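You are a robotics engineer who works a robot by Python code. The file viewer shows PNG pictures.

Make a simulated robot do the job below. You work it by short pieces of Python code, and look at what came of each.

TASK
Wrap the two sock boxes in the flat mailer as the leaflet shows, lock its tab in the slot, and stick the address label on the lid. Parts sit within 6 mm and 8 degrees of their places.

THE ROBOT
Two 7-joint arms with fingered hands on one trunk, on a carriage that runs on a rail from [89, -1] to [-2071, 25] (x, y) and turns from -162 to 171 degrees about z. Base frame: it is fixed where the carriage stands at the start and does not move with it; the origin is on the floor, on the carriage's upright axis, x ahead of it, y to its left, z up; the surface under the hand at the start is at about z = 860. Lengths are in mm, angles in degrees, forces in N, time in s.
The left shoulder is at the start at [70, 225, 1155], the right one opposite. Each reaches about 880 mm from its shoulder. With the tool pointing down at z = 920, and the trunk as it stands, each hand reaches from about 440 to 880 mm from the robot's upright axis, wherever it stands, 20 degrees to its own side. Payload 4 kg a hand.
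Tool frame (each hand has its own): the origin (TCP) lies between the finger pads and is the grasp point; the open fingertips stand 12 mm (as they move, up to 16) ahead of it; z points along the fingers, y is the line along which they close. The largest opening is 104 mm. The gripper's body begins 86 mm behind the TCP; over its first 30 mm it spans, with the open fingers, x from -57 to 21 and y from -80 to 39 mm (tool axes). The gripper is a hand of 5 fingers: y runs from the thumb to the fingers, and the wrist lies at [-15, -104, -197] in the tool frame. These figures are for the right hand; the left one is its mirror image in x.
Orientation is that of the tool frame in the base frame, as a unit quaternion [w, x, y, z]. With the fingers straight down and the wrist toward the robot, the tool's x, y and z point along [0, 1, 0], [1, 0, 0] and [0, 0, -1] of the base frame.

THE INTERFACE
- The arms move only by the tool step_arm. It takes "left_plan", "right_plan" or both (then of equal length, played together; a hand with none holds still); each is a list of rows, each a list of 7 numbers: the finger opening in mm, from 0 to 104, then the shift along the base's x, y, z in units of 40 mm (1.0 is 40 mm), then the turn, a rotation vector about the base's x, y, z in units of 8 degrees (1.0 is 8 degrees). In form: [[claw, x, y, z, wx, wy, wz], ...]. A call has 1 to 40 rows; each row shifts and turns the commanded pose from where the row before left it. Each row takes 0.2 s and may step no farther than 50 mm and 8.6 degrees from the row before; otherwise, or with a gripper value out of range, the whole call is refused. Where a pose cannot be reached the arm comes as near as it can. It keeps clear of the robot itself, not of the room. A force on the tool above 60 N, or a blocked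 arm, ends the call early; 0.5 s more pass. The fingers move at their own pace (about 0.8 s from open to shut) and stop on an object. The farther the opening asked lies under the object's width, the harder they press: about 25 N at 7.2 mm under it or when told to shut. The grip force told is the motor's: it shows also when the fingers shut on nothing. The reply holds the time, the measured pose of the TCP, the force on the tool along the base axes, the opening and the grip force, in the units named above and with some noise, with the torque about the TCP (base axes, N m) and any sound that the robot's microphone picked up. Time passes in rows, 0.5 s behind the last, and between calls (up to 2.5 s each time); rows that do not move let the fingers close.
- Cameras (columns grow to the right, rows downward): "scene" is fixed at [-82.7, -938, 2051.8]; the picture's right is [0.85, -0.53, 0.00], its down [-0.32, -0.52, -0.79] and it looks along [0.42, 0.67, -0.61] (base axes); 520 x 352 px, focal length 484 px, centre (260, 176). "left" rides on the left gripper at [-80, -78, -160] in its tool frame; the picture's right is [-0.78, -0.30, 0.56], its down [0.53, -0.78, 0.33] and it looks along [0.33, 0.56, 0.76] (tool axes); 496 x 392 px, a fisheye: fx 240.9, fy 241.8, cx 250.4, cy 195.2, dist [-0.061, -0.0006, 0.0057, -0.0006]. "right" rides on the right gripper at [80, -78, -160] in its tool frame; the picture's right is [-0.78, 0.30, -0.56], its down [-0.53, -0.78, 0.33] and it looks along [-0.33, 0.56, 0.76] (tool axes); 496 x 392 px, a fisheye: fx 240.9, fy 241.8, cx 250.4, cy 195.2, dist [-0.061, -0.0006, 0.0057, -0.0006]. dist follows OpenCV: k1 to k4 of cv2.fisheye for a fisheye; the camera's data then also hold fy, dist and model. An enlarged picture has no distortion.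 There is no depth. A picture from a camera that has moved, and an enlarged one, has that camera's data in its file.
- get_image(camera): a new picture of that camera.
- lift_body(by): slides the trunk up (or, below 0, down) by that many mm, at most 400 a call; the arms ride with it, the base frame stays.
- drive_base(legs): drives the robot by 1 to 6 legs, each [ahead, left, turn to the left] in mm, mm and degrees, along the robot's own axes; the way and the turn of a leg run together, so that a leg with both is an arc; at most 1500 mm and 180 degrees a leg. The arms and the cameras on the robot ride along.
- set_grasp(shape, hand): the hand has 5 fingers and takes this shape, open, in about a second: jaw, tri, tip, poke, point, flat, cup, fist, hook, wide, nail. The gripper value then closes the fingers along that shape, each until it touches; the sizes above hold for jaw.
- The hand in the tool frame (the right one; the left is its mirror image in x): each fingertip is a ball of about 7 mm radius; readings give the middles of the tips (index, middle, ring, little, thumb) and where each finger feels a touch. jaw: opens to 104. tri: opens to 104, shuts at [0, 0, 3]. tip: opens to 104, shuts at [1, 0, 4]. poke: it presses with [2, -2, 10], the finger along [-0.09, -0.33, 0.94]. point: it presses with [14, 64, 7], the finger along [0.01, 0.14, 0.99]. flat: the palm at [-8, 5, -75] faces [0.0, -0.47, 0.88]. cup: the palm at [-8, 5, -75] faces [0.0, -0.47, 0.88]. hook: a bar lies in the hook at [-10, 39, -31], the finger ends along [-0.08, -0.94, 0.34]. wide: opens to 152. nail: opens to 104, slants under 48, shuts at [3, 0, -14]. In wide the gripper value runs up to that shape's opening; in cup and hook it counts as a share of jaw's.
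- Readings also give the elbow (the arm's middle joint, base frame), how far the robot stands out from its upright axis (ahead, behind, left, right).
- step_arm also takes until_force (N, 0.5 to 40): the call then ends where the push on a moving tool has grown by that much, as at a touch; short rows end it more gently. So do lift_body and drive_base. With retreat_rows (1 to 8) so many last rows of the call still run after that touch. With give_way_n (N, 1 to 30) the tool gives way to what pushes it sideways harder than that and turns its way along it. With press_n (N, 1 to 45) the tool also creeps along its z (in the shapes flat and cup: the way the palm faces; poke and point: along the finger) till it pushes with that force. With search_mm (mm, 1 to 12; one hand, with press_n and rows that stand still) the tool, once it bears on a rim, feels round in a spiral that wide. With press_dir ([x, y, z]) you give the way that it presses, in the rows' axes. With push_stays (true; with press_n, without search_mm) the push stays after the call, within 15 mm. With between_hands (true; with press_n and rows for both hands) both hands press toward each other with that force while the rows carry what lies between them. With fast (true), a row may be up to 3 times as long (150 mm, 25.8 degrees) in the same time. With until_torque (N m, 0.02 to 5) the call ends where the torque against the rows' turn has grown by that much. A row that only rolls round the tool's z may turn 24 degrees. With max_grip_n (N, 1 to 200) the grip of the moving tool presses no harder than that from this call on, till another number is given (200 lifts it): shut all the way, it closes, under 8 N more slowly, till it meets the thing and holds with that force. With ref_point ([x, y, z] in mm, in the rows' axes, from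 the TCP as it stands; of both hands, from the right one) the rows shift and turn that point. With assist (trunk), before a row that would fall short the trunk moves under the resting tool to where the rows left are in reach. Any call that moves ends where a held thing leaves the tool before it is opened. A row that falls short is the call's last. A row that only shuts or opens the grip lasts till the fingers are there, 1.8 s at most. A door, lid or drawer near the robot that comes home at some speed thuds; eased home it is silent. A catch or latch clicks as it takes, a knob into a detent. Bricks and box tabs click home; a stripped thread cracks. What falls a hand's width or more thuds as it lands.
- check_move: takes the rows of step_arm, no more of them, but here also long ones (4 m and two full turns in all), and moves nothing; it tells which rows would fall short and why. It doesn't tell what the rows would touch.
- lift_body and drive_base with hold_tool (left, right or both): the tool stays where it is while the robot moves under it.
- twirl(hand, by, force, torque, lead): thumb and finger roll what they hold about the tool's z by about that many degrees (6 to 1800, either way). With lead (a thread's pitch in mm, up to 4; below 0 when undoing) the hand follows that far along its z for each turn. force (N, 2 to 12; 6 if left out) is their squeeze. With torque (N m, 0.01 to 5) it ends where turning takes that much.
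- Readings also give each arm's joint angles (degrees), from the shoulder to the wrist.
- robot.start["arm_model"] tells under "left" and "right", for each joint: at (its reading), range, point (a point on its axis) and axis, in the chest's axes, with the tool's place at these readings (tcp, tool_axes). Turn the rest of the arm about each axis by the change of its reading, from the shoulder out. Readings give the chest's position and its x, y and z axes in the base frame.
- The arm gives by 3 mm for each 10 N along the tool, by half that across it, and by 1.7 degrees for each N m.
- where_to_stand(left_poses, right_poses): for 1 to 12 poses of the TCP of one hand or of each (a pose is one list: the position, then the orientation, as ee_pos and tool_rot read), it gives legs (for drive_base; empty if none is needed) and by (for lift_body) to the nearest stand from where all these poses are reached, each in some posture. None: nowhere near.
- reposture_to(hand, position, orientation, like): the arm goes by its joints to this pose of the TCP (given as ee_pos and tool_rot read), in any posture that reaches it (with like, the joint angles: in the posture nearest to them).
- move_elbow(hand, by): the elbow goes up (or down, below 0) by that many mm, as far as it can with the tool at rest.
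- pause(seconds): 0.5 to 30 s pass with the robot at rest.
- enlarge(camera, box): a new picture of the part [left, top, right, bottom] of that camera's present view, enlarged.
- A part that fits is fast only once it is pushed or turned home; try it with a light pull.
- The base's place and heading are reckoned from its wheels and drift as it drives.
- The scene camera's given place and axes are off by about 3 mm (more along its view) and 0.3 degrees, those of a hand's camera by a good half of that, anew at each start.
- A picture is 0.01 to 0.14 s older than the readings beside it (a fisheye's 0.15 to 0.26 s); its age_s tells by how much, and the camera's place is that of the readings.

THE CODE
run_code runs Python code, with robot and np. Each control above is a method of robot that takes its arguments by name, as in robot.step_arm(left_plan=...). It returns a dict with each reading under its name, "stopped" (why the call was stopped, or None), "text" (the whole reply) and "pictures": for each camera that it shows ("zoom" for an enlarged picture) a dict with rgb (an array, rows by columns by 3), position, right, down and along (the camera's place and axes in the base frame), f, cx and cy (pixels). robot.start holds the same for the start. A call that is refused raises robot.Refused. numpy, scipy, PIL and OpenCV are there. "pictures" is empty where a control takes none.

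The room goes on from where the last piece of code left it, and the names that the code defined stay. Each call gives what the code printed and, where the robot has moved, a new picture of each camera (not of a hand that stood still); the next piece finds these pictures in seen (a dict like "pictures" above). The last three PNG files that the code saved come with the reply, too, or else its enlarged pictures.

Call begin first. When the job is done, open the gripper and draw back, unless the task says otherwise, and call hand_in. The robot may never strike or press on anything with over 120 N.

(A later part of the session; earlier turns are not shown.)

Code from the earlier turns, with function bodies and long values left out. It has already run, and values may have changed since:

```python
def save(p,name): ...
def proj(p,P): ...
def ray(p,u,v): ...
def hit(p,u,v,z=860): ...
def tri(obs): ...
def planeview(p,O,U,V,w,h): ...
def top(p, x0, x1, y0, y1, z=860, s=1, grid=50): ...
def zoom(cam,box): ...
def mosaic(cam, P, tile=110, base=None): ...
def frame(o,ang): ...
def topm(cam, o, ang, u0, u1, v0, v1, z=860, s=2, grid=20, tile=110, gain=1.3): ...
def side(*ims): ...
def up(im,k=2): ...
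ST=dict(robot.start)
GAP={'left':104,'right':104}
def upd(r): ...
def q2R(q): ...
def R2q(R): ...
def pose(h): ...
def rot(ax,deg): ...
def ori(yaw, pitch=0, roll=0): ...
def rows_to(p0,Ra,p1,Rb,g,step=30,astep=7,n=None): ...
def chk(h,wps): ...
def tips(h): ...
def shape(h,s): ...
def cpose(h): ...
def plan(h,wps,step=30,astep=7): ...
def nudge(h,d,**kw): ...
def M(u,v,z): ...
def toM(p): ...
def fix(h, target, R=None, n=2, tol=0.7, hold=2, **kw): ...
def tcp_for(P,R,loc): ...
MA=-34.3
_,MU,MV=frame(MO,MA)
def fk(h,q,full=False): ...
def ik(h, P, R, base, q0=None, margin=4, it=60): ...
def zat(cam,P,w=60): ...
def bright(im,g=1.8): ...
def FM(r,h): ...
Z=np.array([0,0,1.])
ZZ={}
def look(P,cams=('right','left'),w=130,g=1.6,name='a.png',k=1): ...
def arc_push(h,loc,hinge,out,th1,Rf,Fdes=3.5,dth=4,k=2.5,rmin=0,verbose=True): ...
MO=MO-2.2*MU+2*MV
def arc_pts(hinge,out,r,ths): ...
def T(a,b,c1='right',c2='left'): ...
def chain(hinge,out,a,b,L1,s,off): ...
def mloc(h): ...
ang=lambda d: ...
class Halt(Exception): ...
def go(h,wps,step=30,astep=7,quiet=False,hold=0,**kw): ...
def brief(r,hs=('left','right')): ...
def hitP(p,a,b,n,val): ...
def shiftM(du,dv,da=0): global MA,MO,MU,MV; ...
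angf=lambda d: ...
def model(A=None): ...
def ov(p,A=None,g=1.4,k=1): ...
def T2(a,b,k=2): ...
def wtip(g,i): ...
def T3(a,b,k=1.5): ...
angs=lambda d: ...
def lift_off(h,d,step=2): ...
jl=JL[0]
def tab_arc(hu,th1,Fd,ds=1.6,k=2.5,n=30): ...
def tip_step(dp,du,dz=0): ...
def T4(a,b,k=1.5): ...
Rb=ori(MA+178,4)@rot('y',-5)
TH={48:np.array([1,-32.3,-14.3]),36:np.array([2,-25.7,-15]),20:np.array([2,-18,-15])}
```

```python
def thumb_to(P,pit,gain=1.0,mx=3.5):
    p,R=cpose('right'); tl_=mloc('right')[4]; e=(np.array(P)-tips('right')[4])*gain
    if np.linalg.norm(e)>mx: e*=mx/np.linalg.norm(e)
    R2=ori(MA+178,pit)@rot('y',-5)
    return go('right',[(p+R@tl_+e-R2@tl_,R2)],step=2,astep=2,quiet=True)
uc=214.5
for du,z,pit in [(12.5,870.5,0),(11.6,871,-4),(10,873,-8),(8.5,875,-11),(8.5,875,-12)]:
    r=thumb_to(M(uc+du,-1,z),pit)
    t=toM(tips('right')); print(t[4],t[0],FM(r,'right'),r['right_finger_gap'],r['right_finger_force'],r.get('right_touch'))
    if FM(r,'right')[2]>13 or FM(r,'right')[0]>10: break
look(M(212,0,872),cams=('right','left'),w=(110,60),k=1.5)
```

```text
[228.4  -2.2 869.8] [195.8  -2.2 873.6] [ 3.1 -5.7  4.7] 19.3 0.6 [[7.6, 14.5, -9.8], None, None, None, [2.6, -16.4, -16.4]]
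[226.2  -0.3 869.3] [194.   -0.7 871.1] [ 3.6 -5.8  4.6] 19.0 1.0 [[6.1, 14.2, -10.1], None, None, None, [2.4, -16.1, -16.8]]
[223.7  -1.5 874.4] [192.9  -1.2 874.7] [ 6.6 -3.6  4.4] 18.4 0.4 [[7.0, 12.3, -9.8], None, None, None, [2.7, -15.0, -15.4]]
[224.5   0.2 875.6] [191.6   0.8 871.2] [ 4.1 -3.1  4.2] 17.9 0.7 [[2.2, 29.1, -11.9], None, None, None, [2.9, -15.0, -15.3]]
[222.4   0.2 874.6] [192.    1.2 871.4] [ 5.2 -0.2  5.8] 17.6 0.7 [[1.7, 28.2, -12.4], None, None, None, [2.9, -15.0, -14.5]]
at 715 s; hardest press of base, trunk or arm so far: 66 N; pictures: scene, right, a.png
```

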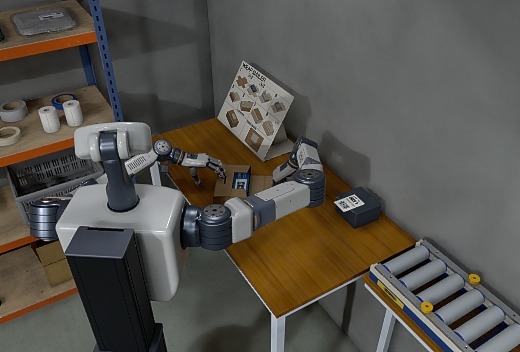

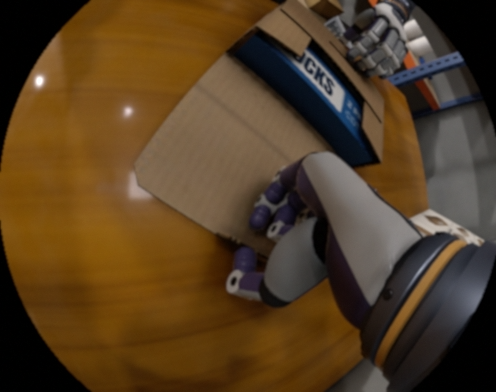

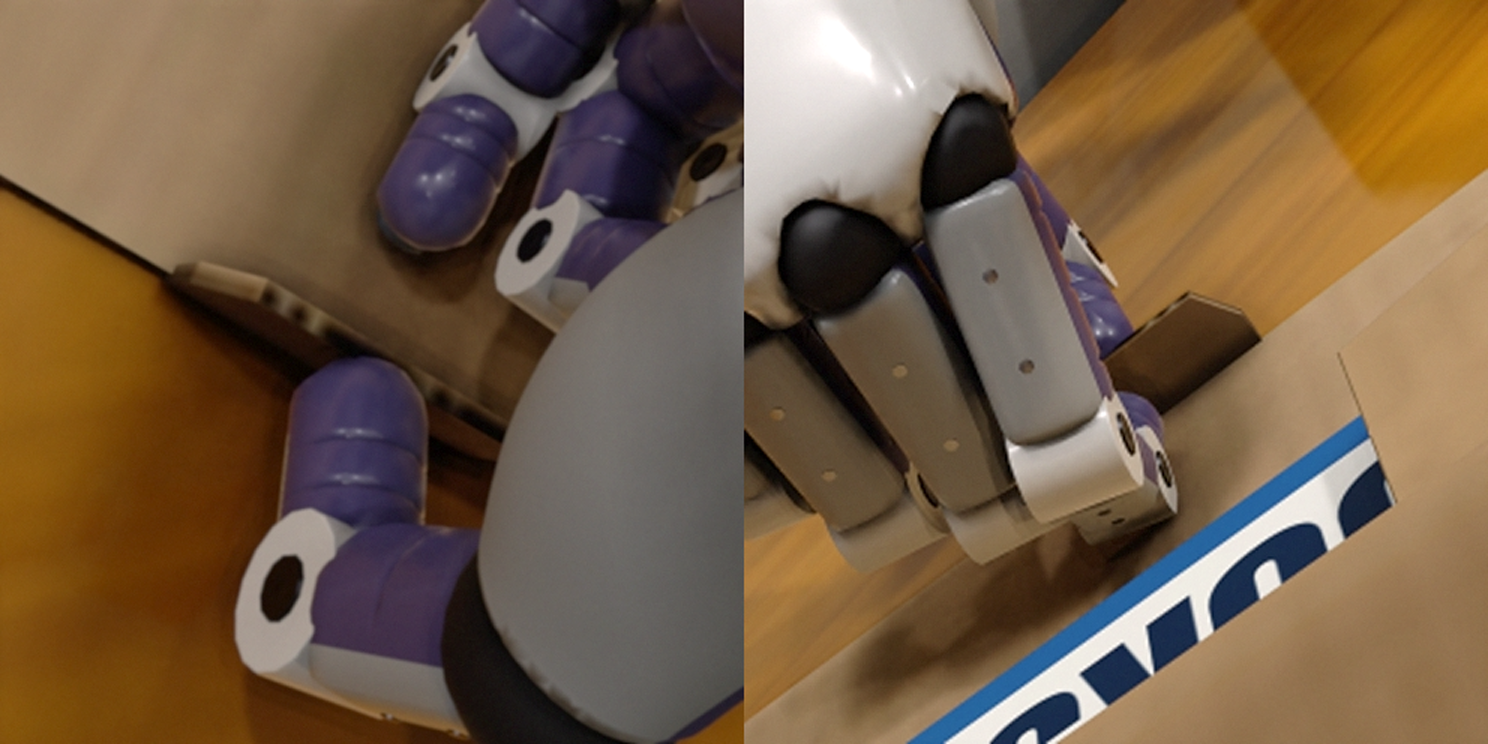

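```python
import inspect
look(M(215,0,868),cams=('right','scene'),w=[110,130],k=1.3)
a=robot.get_image(camera='scene')['pictures']['scene']
save(up(side(a,robot.get_image(camera='left')['pictures']['left']),1.3),'b.png')
```

```text
at 715 s; hardest press of base, trunk or arm so far: 66 N; pictures: a.png, b.png
```

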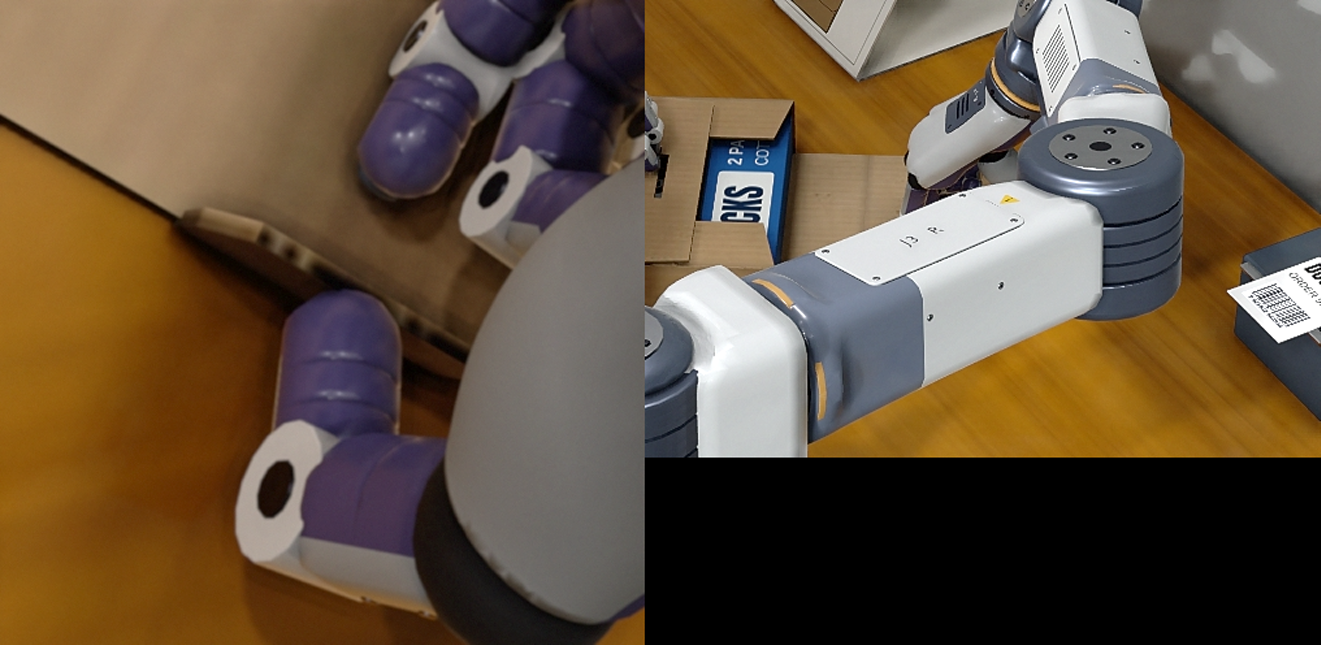

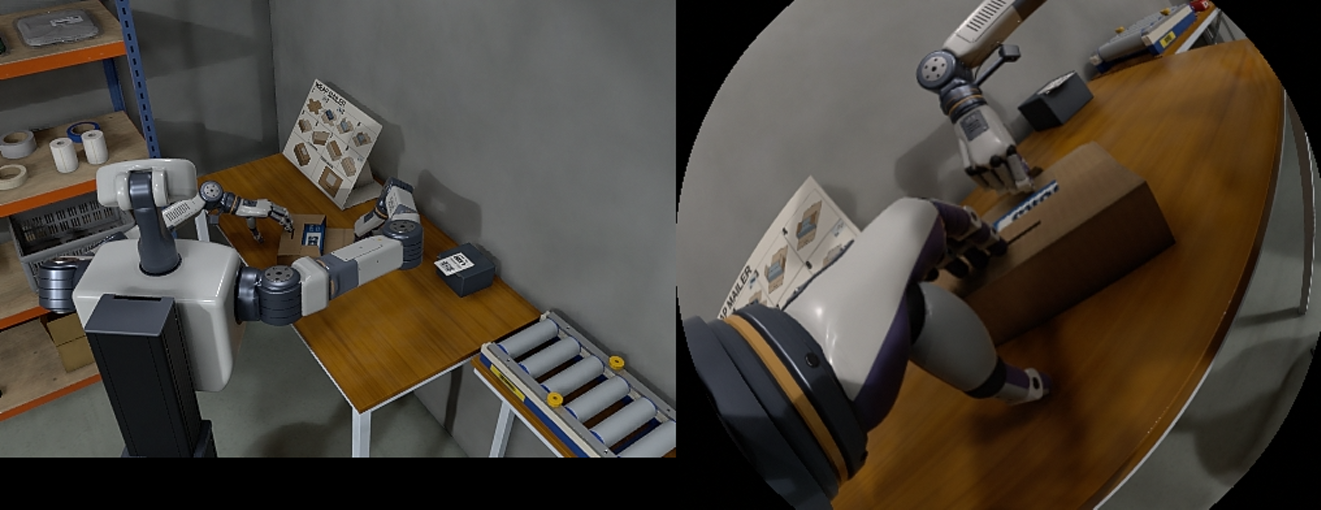

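```python
def rep():
    t=toM(tips('right')[4]); F=np.array(ST['right_wrist_force'])@np.array([MU,MV,[0,0,1]]).T
    print(t.round(1),F.round(1),ST.get('right_touch'),'gap',ST['right_finger_gap']); return t,F
t,F=rep()
for P,pit in [(M(uc+5.3,-1,876.7),-14),(M(uc+5.3,-1,876.7),-14),(M(uc+2,-1,877.6),-16),(M(uc+2,-1,877.6),-16)]:
    thumb_to(P,pit,mx=2.5); t,F=rep()
    if F[0]>10 or F[2]>13: print('guard'); break
look(M(212,0,868),cams=('right',),w=[90],k=1.5)
```

```text
[222.4   0.2 874.6] [ 5.2 -0.2  5.8] [[1.7, 28.2, -12.4], None, None, None, [2.9, -15.0, -14.5]] gap 17.6
[220.9   0.  876. ] [7.  1.7 6.6] [[1.5, 28.4, -12.4], None, None, None, [3.1, -13.8, -15.0]] gap 17.6
[217.8   0.1 876.9] [7.  0.9 7.6] [[2.9, 28.1, -12.0], None, None, None, [2.2, -13.9, -13.0]] gap 17.8
[217.1   0.2 878.8] [6.7 2.2 6.7] [[1.9, 28.9, -13.2], None, None, None, [1.1, -14.5, -10.1]] gap 17.8
[216.8  -0.  878.7] [6.3 2.7 7.4] [[1.8, 29.0, -12.4], None, None, None, [0.6, -13.9, -8.2]] gap 17.8
at 718 s; hardest press of base, trunk or arm so far: 66 N; pictures: scene, right, a.png
```

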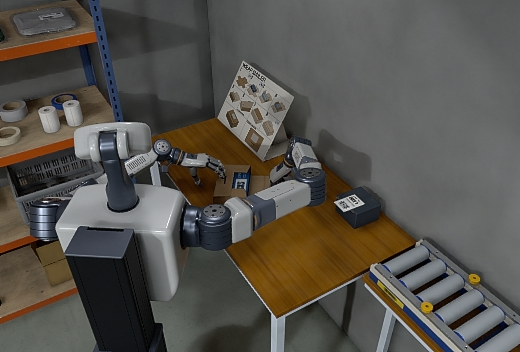

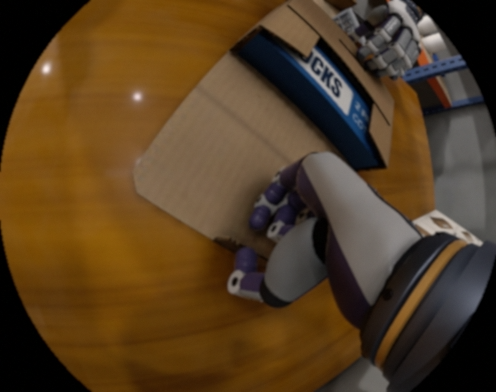

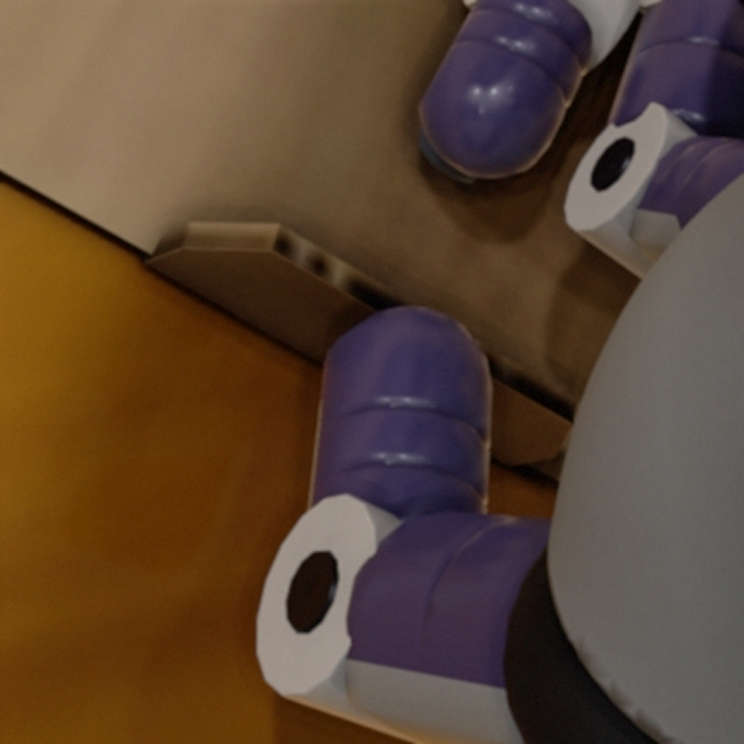

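```python
c=ZZ['right']; print(toM(np.array(c['position'])))
for px in [(20,186),(140,251),(148,262),(325,362)]:
    print(px,toM(hit(c,px[0]/1.5,px[1]/1.5,863)).round(1),toM(hit(c,px[0]/1.5,px[1]/1.5,861)).round(1))
for px in [(188,250),(278,250),(278,226),(190,224),(370,308)]:
    print(px,[toM(hit(c,px[0]/1.5,px[1]/1.5,z)).round(1).tolist() for z in (868,872,874,876)])
```

```text
[ 230.8  -94.3 1028. ]
(20, 186) [214.8 -39.5 863. ] [214.6 -38.8 861. ]
(140, 251) [214.7 -25.7 863. ] [214.5 -24.8 861. ]
(148, 262) [215.2 -24.4 863. ] [215.  -23.5 861. ]
(325, 362) [215.4  -1.8 863. ] [215.3  -0.7 861. ]
(188, 250) [[212.9, -23.4, 868.0], [213.4, -25.2, 872.0], [213.6, -26.1, 874.0], [213.8, -27.0, 876.0]]
(278, 250) [[208.7, -14.8, 868.0], [209.2, -16.8, 872.0], [209.5, -17.8, 874.0], [209.8, -18.8, 876.0]]
(278, 226) [[206.7, -16.0, 868.0], [207.3, -17.9, 872.0], [207.6, -18.9, 874.0], [207.9, -19.9, 876.0]]
(190, 224) [[210.7, -24.5, 868.0], [211.2, -26.2, 872.0], [211.4, -27.1, 874.0], [211.7, -27.9, 876.0]]
(370, 308) [[209.1, -2.6, 868.0], [209.7, -4.9, 872.0], [209.9, -6.1, 874.0], [210.2, -7.2, 876.0]]
at 718 s; hardest press of base, trunk or arm so far: 66 N; pictures: none, as the robot has not moved
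```

```python
thumb_to(M(uc+0.3,-1,878.3),-16,mx=2.0); t,F=rep()
look(M(212,0,868),cams=('right',),w=[90],k=1.5,name='a.png'); c1=ZZ['right']
thumb_to(M(uc+4,-1,878),-16,mx=3.5); t,F=rep()
thumb_to(M(uc+8,-1,877),-14,mx=4); t,F=rep()
thumb_to(M(uc+11,-1,876),-12,mx=4); t,F=rep()
look(M(212,0,868),cams=('right',),w=[90],k=1.5,name='b.png'); c2=ZZ['right']
```

```text
[216.   -0.9 880.3] [8.7 3.1 8.5] [[1.9, 28.3, -11.7], None, None, None, [-1.5, -14.3, -8.3]] gap 17.8
[216.   -1.1 881.1] [ 4.   5.7 11.8] [[2.7, 29.5, -11.8], None, None, None, [-1.2, -14.7, -9.1]] gap 17.6
[216.4  -1.8 878.9] [ 2.9  3.8 13.8] [[2.4, 29.2, -11.7], None, None, None, [-2.5, -12.9, -8.3]] gap 18.5
[219.4  -1.9 879.9] [-0.9  1.3 11.3] [[2.1, 30.4, -11.7], None, None, None, [0.3, -12.8, -10.5]] gap 19.5
at 721 s; hardest press of base, trunk or arm so far: 66 N; pictures: scene, right, a.png, b.png
```

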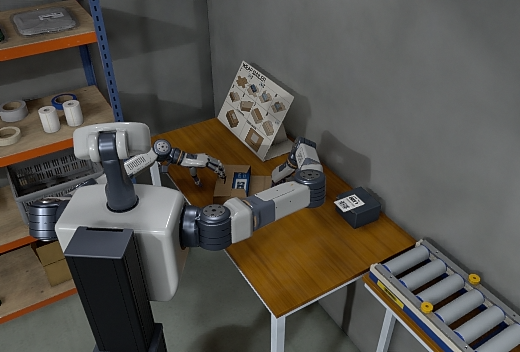

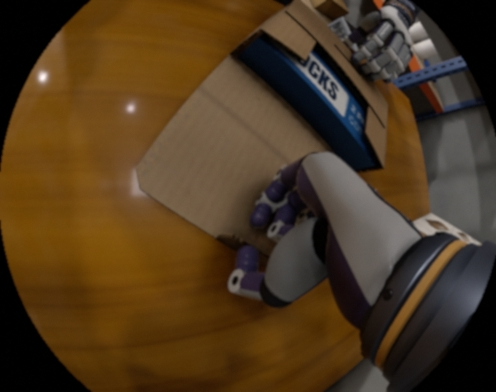

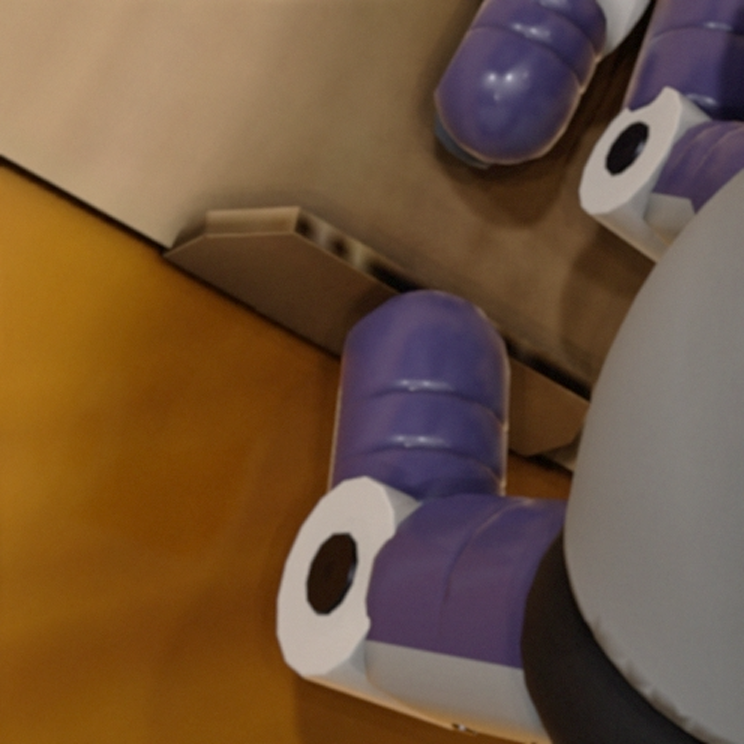

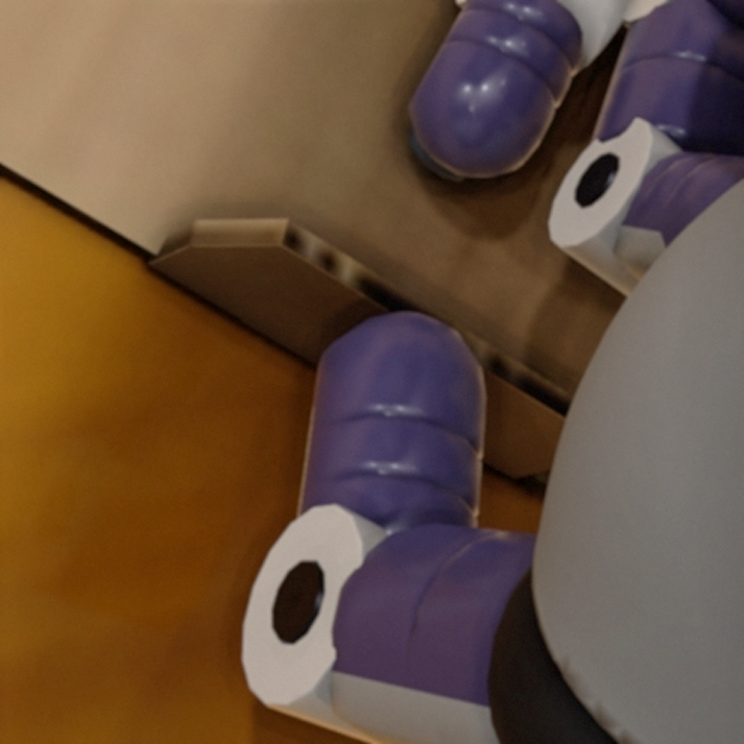

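```python
def tabang(c,edge,top_o,top_i,k=1.5):
    e=[toM(hit(c,p[0]/k,p[1]/k,860.5)) for p in edge]; uh=np.mean([x[0] for x in e])
    res=[]
    for th in np.arange(60,140,0.5):
        t=np.radians(th); zo=861.5+15*np.sin(t)-1.5*np.cos(t); zi=861.5+15*np.sin(t)+1.5*np.cos(t)
        a=toM(hit(c,top_o[0]/k,top_o[1]/k,zo)); b=toM(hit(c,top_i[0]/k,top_i[1]/k,zi))
        res.append((abs((a[0]+b[0])/2-(uh+15*np.cos(t))),th,a[0],b[0]))
    return round(uh,1),min(res)
print(tabang(c1,[(20,170),(160,247)],(296,234),(299,208)))
print(tabang(c2,[(20,176),(148,256)],(283,245),(287,220)))
p,R=cpose('right'); go('right',[(p,R,34)],hold=3,quiet=True); rep()
look(M(212,0,868),cams=('right',),w=[90],k=1.5,name='b.png'); c3=ZZ['right']
```

```text
(np.float64(213.2), (np.float64(0.00832257201832931), np.float64(117.5), np.float64(207.55832600561106), np.float64(205.07467678161368)))
(np.float64(214.0), (np.float64(0.0008714233975410934), np.float64(110.5), np.float64(210.00490077130593), np.float64(207.53418808682866)))
[226.4  -0.8 881. ] [ 1.4 -1.8  4.4] [[3.7, 28.8, -7.1], None, None, None, None] gap 35.2
at 724 s; hardest press of base, trunk or arm so far: 66 N; pictures: scene, right, b.png
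```

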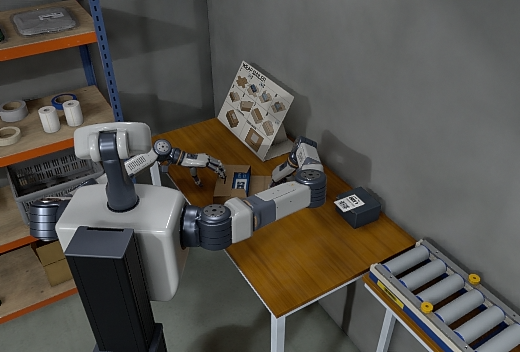

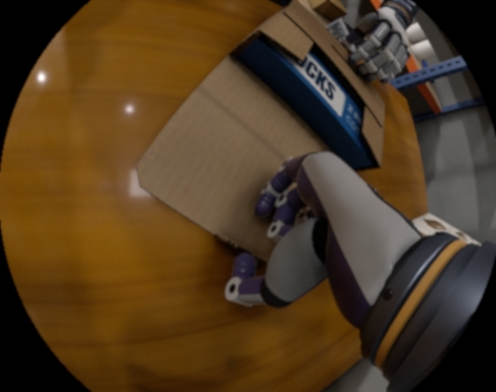

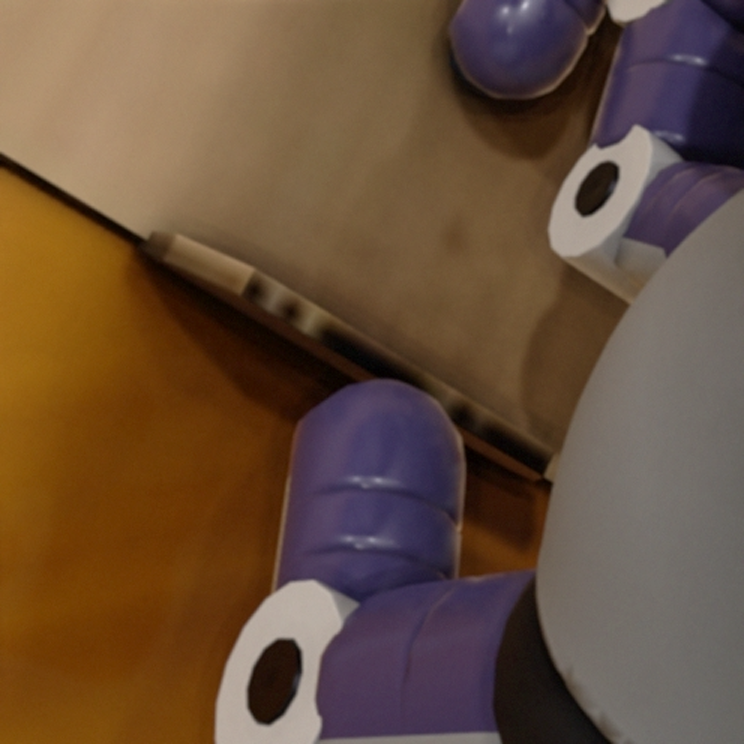

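```python
print(tabang(c3,[(20,168),(140,239)],(240,294),(253,269)))
p,R=cpose('right')
# rise along the lid's arc (hinge at u=118.25), hand moving up and a little toward the hinge
for d in [Z*6,Z*8-MU*1,Z*10-MU*2,Z*10-MU*3,Z*10-MU*4,Z*10-MU*4]:
    lift_off('right',d,step=4) if False else None
    try: nudge('right',d,step=4,quiet=True)
    except Halt as e:
        print(e)
        if 'held thing' not in str(e): raise
    rep()
look(M(200,0,900),cams=('right','left'),w=[200,130],k=1.3,name='b.png')
```

```text
(np.float64(213.5), (np.float64(0.007114897616247617), np.float64(84.0), np.float64(216.34228130201103), np.float64(213.81213034031708)))
[223.8  -1.5 880.3] [0.7 4.5 8.7] [[3.8, 28.5, -7.9], None, None, None, None] gap 34.2
[225.   -2.5 885.2] [-0.9  0.3 -0.7] [[4.7, 25.6, -4.3], None, None, None, None] gap 35.9
[224.2  -2.2 894.2] [-0.5 -0.8  0. ] None gap 34.2
[219.9  -1.9 904.1] [ 0.3  0.7 -0.1] None gap 34.2
[216.6  -1.9 913.6] [1.  0.5 0.2] None gap 34.2
[211.   -1.8 924.3] [-0.6 -0.3 -0.9] None gap 34.2
at 730 s; hardest press of base, trunk or arm so far: 66 N; pictures: scene, right, b.png
```

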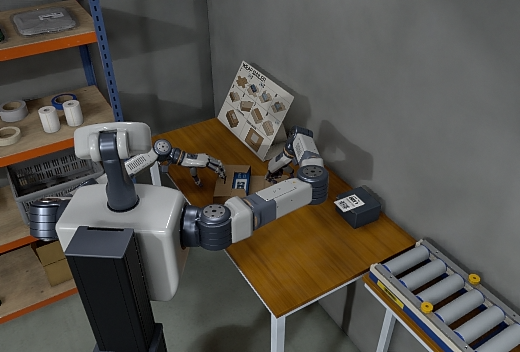

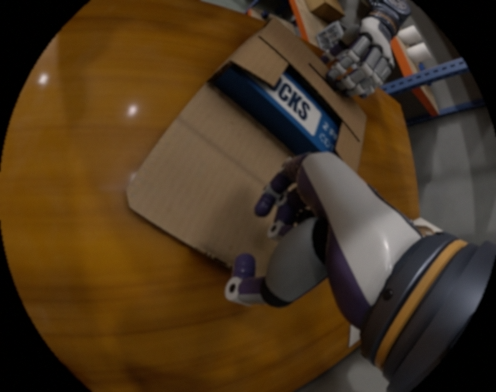

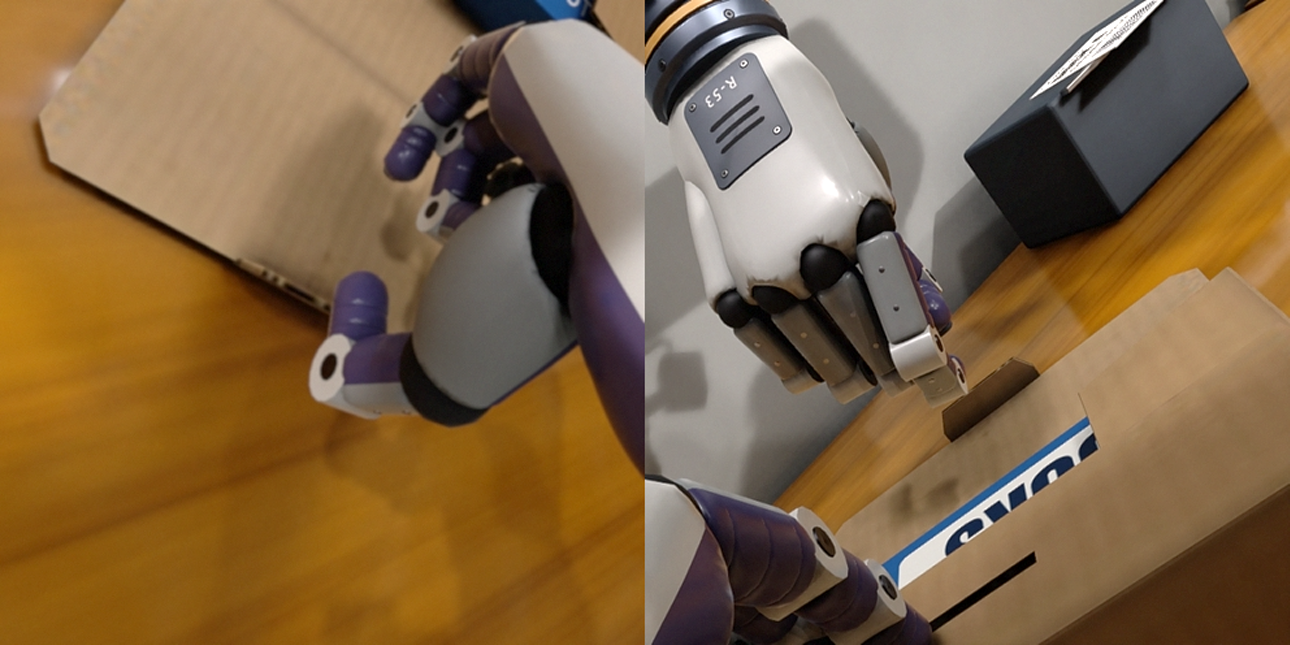

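```python
p,R=cpose('right')
go('right',[(p+Z*25-MU*15,R)],step=10,quiet=True); rep()
look(M(205,0,890),cams=('right','left'),w=[120,60],k=1.5,name='b.png')
look2=side(robot.get_image(camera='right')['pictures']['right'],zat('scene',M(130,0,880),130)); save(up(bright(look2,1.3),1.3),'c.png')
```

```text
[196.5  -3.3 947.8] [ 0.5 -0.7 -0.1] None gap 34.2
at 731 s; hardest press of base, trunk or arm so far: 66 N; pictures: scene, right, b.png, c.png
```

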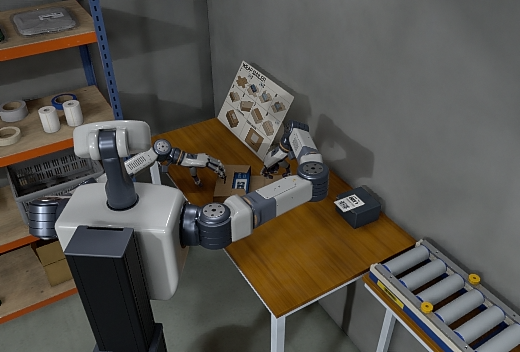

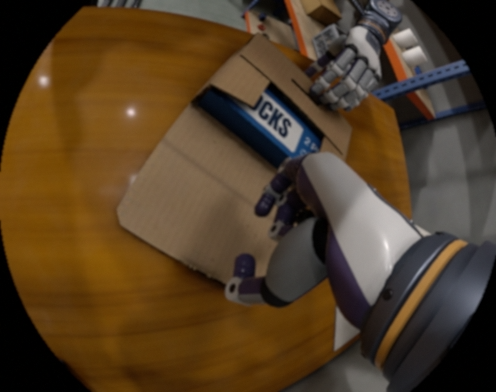

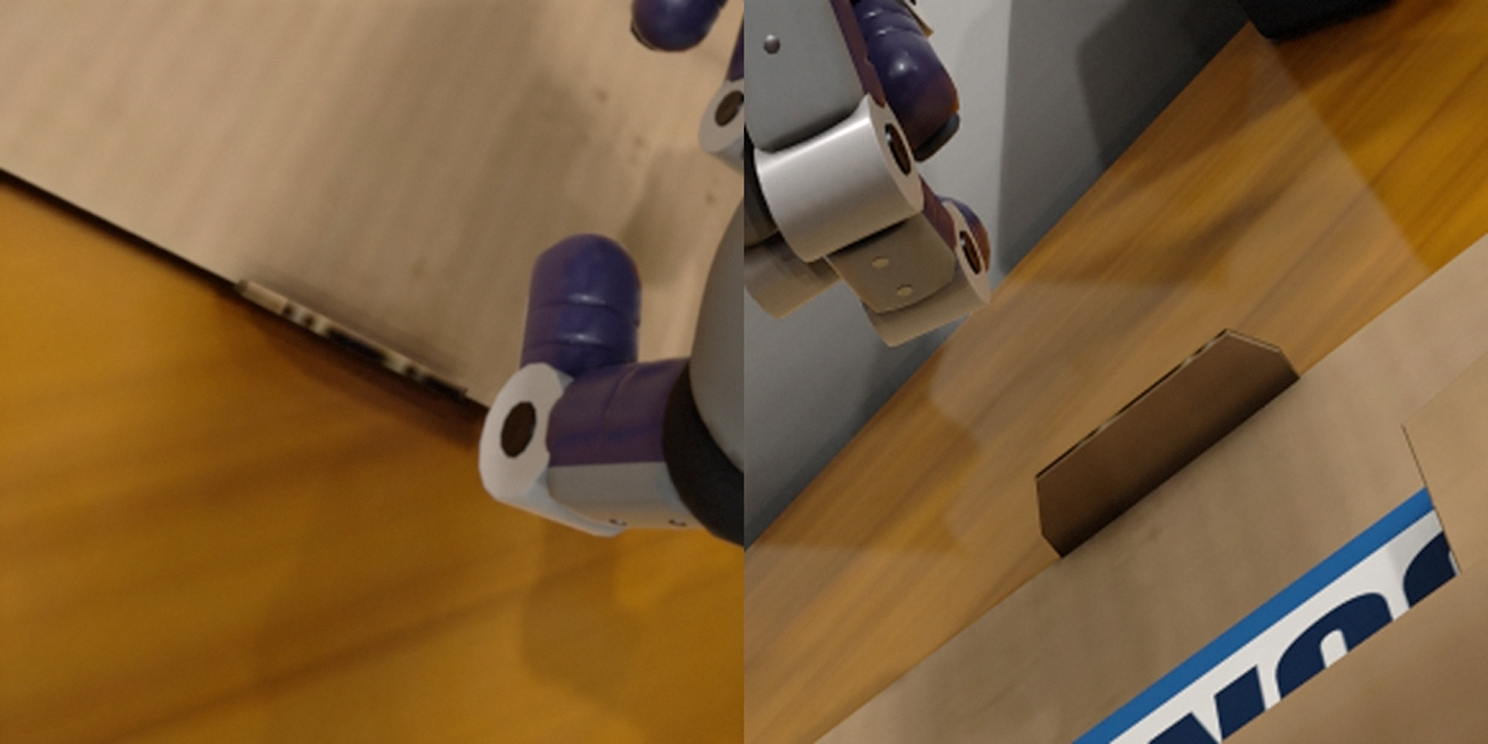

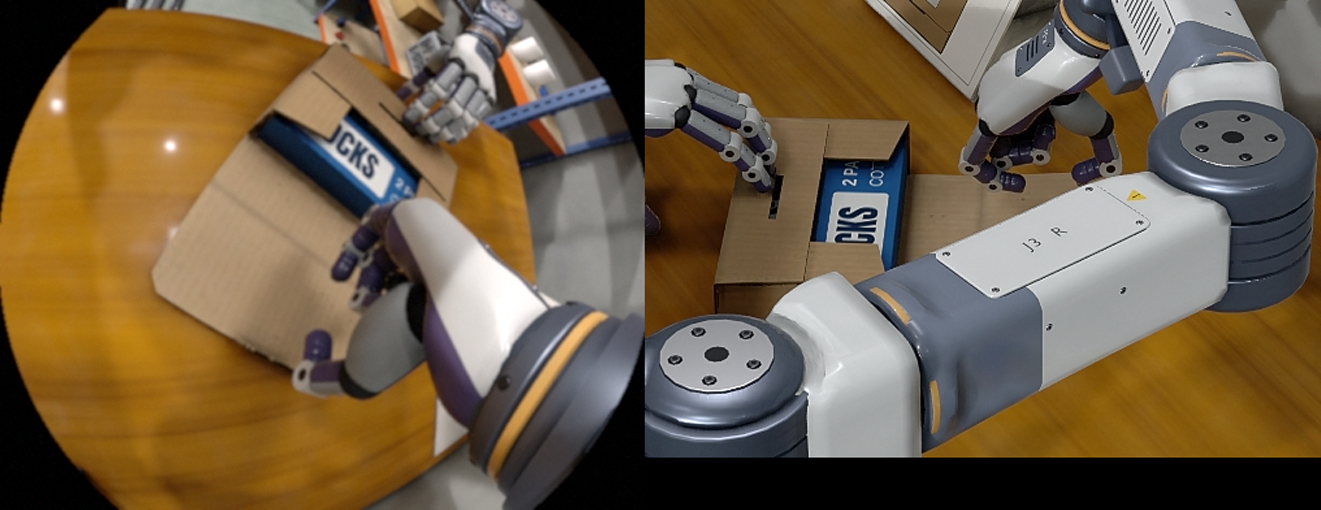

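```python
print(T4((240,279),(1299,378)));print(T4((468,394),(1062,556)));print(T4((288,299),(1226,334)));print(T4((430,374),(1037,480)))
```

```text
(array([212.9, -24.9, 870.2]), array([0.1, 0.1]))
(array([213.6,  26.2, 871.1]), array([1.7, 1.7]))
(array([212.6, -19.8, 883.8]), array([0.1, 0.1]))
(array([213.2,  16.6, 882.2]), array([3.4, 3.4]))
at 731 s; hardest press of base, trunk or arm so far: 66 N; pictures: none, as the robot has not moved
```

```python
p,R=cpose('right')
go('right',[(M(150,-20,975),ori(MA+160,-5))],step=20,quiet=True)
shape('right','tip')
Rt=ori(MA+90)
wps=[(M(80,-45,975),ori(MA+125),36),(M(-17,-55,960),Rt,36)]
chk('right',wps)
r=go('right',wps,step=20,astep=6,hold=2)
print(toM(tips('right')).round(1)); print(toM(tips('left')).round(1))
look(M(-30,0,915),cams=('right','left'),w=[160,130],k=1.5,name='b.png')
```

```text
every row is in reach
right fingertips at the last pose, as now bent (base frame): [[583.0, 380.0, 958.0], [555.0, 324.0, 1007.0], [567.0, 312.0, 1016.0], [575.0, 305.0, 1022.0], [516.0, 283.0, 959.0]]
t 737.2 stopped: None
  right M [-16.6 -57.2 959.4] F(uvz) [ 0.3 -0.3 -0.3] gap 34.9 gf 0.1 q [ 89.  52. -93. 118.  53. -72.  71.] elb [ 644.  -50. 1172.]
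  | left_touch: [[-6.2, 46.1, 9.9], [10.8, 50.0, 12.0], -, -, -]
[[ -16.7  -32.6  955.8]
 [  -7.6  -60.6 1006.7]
 [   9.1  -64.9 1014.6]
 [  20.   -65.4 1021.3]
 [ -16.5  -83.   956.3]]
[[ -36.9    8.1  921.9]
 [ -38.5   26.4  921.9]
 [ -38.6   41.6  925.9]
 [ -45.6   57.2  939.2]
 [-126.6   13.4  877.7]]
at 737 s; hardest press of base, trunk or arm so far: 66 N; pictures: scene, right, b.png
```

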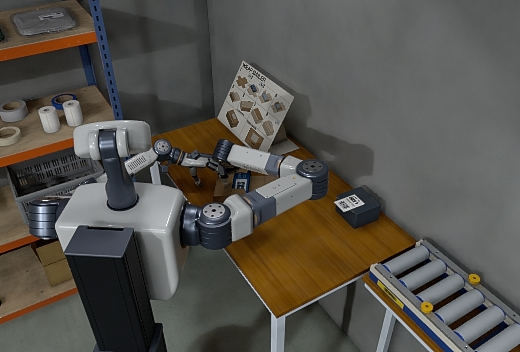

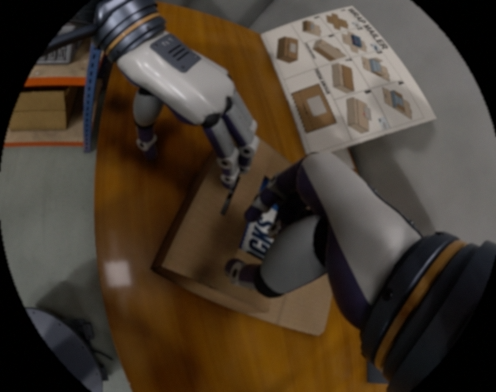

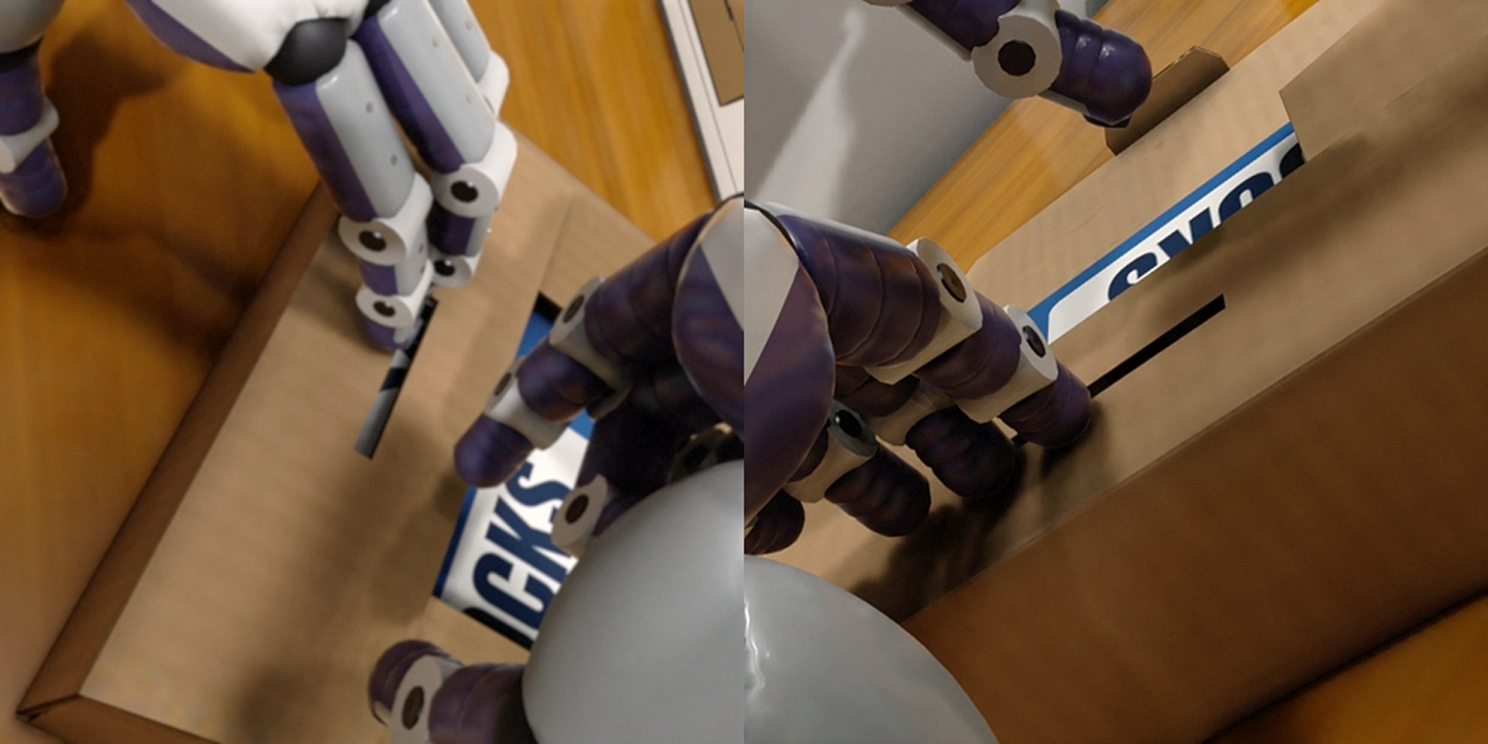

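```python
print(T4((355,451),(1225,309)),T4((372,459),(1222,294)),T4((430,596),(1305,163)))
c=ZZ['right']
for n,px,z in [('slot near front',(355,451),915),('slot near rear',(372,459),915),('slot far rear',(437,303),915),('top corner',(80,695),915),('top edge',(330,235),915),('bottom corner',(20,712),860),('bottom edge',(320,182),860),('panel edge',(430,596),915),('panel edge2',(540,290),915)]:
    print(n,toM(hit(c,px[0]/1.5,px[1]/1.5,z)).round(1))
im=topm('right',MO[:2],MA,-90,80,-120,120,z=915,s=4,grid=10) if False else None
```

```text
(array([-30.2, -24. , 913.7]), array([0.1, 0.1])) (array([-25.7, -24.1, 914.4]), array([0.3, 0.3])) (array([  2.1, -46.3, 913.5]), array([0.3, 0.3]))
slot near front [-30.6 -24.7 915. ]
slot near rear [-25.9 -24.1 915. ]
slot far rear [-26.3  27.2 915. ]
top corner [-61.  -99.7 915. ]
top edge [-60.6  25.2 915. ]
bottom corner [-61.5 -98.7 860. ]
bottom edge [-62.   84.4 860. ]
panel edge [  1.2 -47.3 915. ]
panel edge2 [  1.8  53.6 915. ]
at 737 s; hardest press of base, trunk or arm so far: 66 N; pictures: none, as the robot has not moved
```

```python
print('DIP',T4((385,310),(1033,334)),'PIP',T4((373,240),(955,284)))
shiftM(3,1.2)
go('right',[(M(-17,-55,935),Rt,36)],step=10,hold=1,quiet=True)
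r=nudge('right',-Z*12,step=2,until_force=3)
r=go('right',[(None,None)],hold=5,press_n=7,press_dir=[0,0,-1],push_stays=True)
print(toM(tips('right')).round(1))
```

```text
DIP (array([-44.9,  -0.7, 936.5]), array([0.1, 0.1])) PIP (array([-59.3,  -2.1, 955.9]), array([0.7, 0.7]))
t 740.8 stopped: stopped in row 6 (right hand): the force on the tool changed by as much as was asked; the commanded pose now lies on the row's line, as far along as the tool got
  right M [-17.1 -55.7 927. ] F(uvz) [-0.6 -0.8  1.1] gap 35.7 gf 0.1 q [ 85.  52. -94. 117.  48. -70.  72.] elb [ 646.  -48. 1158.]
  | left_touch: [[-6.3, 47.1, 9.9], [10.0, 51.0, 12.5], -, -, -]
  | right_touch: [[2.7, 26.9, 11.8], -, -, -, -]
t 742.5 stopped: None
  right M [-16.8 -55.6 927. ] F(uvz) [ 0.3 -0.7  6.1] gap 35.1 gf 0.1 q [ 85.  52. -94. 117.  49. -70.  72.] elb [ 646.  -48. 1157.]
  | left_touch: [[-5.7, 46.1, 9.1], [11.2, 49.9, 11.9], -, -, -]
  | right_touch: [[3.7, 27.7, 12.2], -, -, -, [3.2, -28.3, 11.7]]
[[-17.  -31.  923.3]
 [ -7.7 -58.8 974.3]
 [  9.  -62.9 982.2]
 [ 20.  -63.3 988.8]
 [-16.6 -81.4 924. ]]
at 743 s; hardest press of base, trunk or arm so far: 66 N; pictures: scene, right
```

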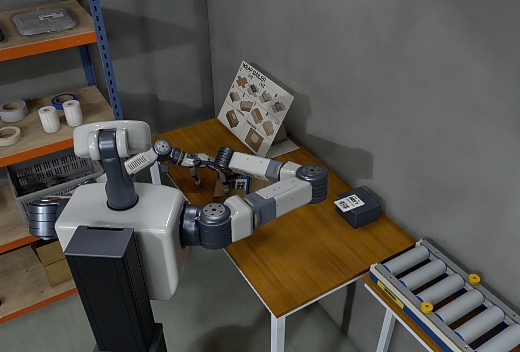

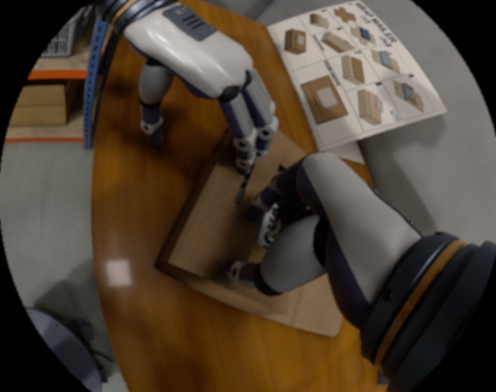

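```python
print(jl,GAP['left'])
r=lift_off('left',Z*27)
print(toM(tips('left')).round(1))
Rh=ori(MA,25)@rot('y',-1)
jl0=mloc('left')[0]; print(jl0)
go('left',[(tcp_for(M(-50.5,8,930),Rh,jl0),Rh)],step=6,hold=2,quiet=True)
print(toM(tips('left')).round(1))
look(M(-40,0,915),cams=('right','left'),w=[160,130],k=1.5,name='b.png')
```

```text
[-5.9 49.6  2.7] 84
t 746.0 stopped: None
  left M [-87.2  12.6 914.3] F(uvz) [-0.9  0.1  0.3] gap 82.2 gf 0.1 q [ 61.  10. -57.  62. 102. -57. -59.] elb [  89.  455. 1023.]
  | right_touch: [[3.0, 27.0, 12.1], -, -, -, [3.9, -29.1, 12.1]]
[[ -41.     6.6  931.9]
 [ -41.9   25.5  931.4]
 [ -41.9   40.8  935.2]
 [ -48.3   56.6  948.5]
 [-131.9   11.8  891.2]]
[-7.  49.2  3.7]
[[ -50.8    8.2  928.4]
 [ -51.2   27.2  927.9]
 [ -50.7   42.4  931.6]
 [ -56.6   58.4  945. ]
 [-141.7   16.2  888.1]]
at 747 s; hardest press of base, trunk or arm so far: 66 N; pictures: scene, left, b.png
```

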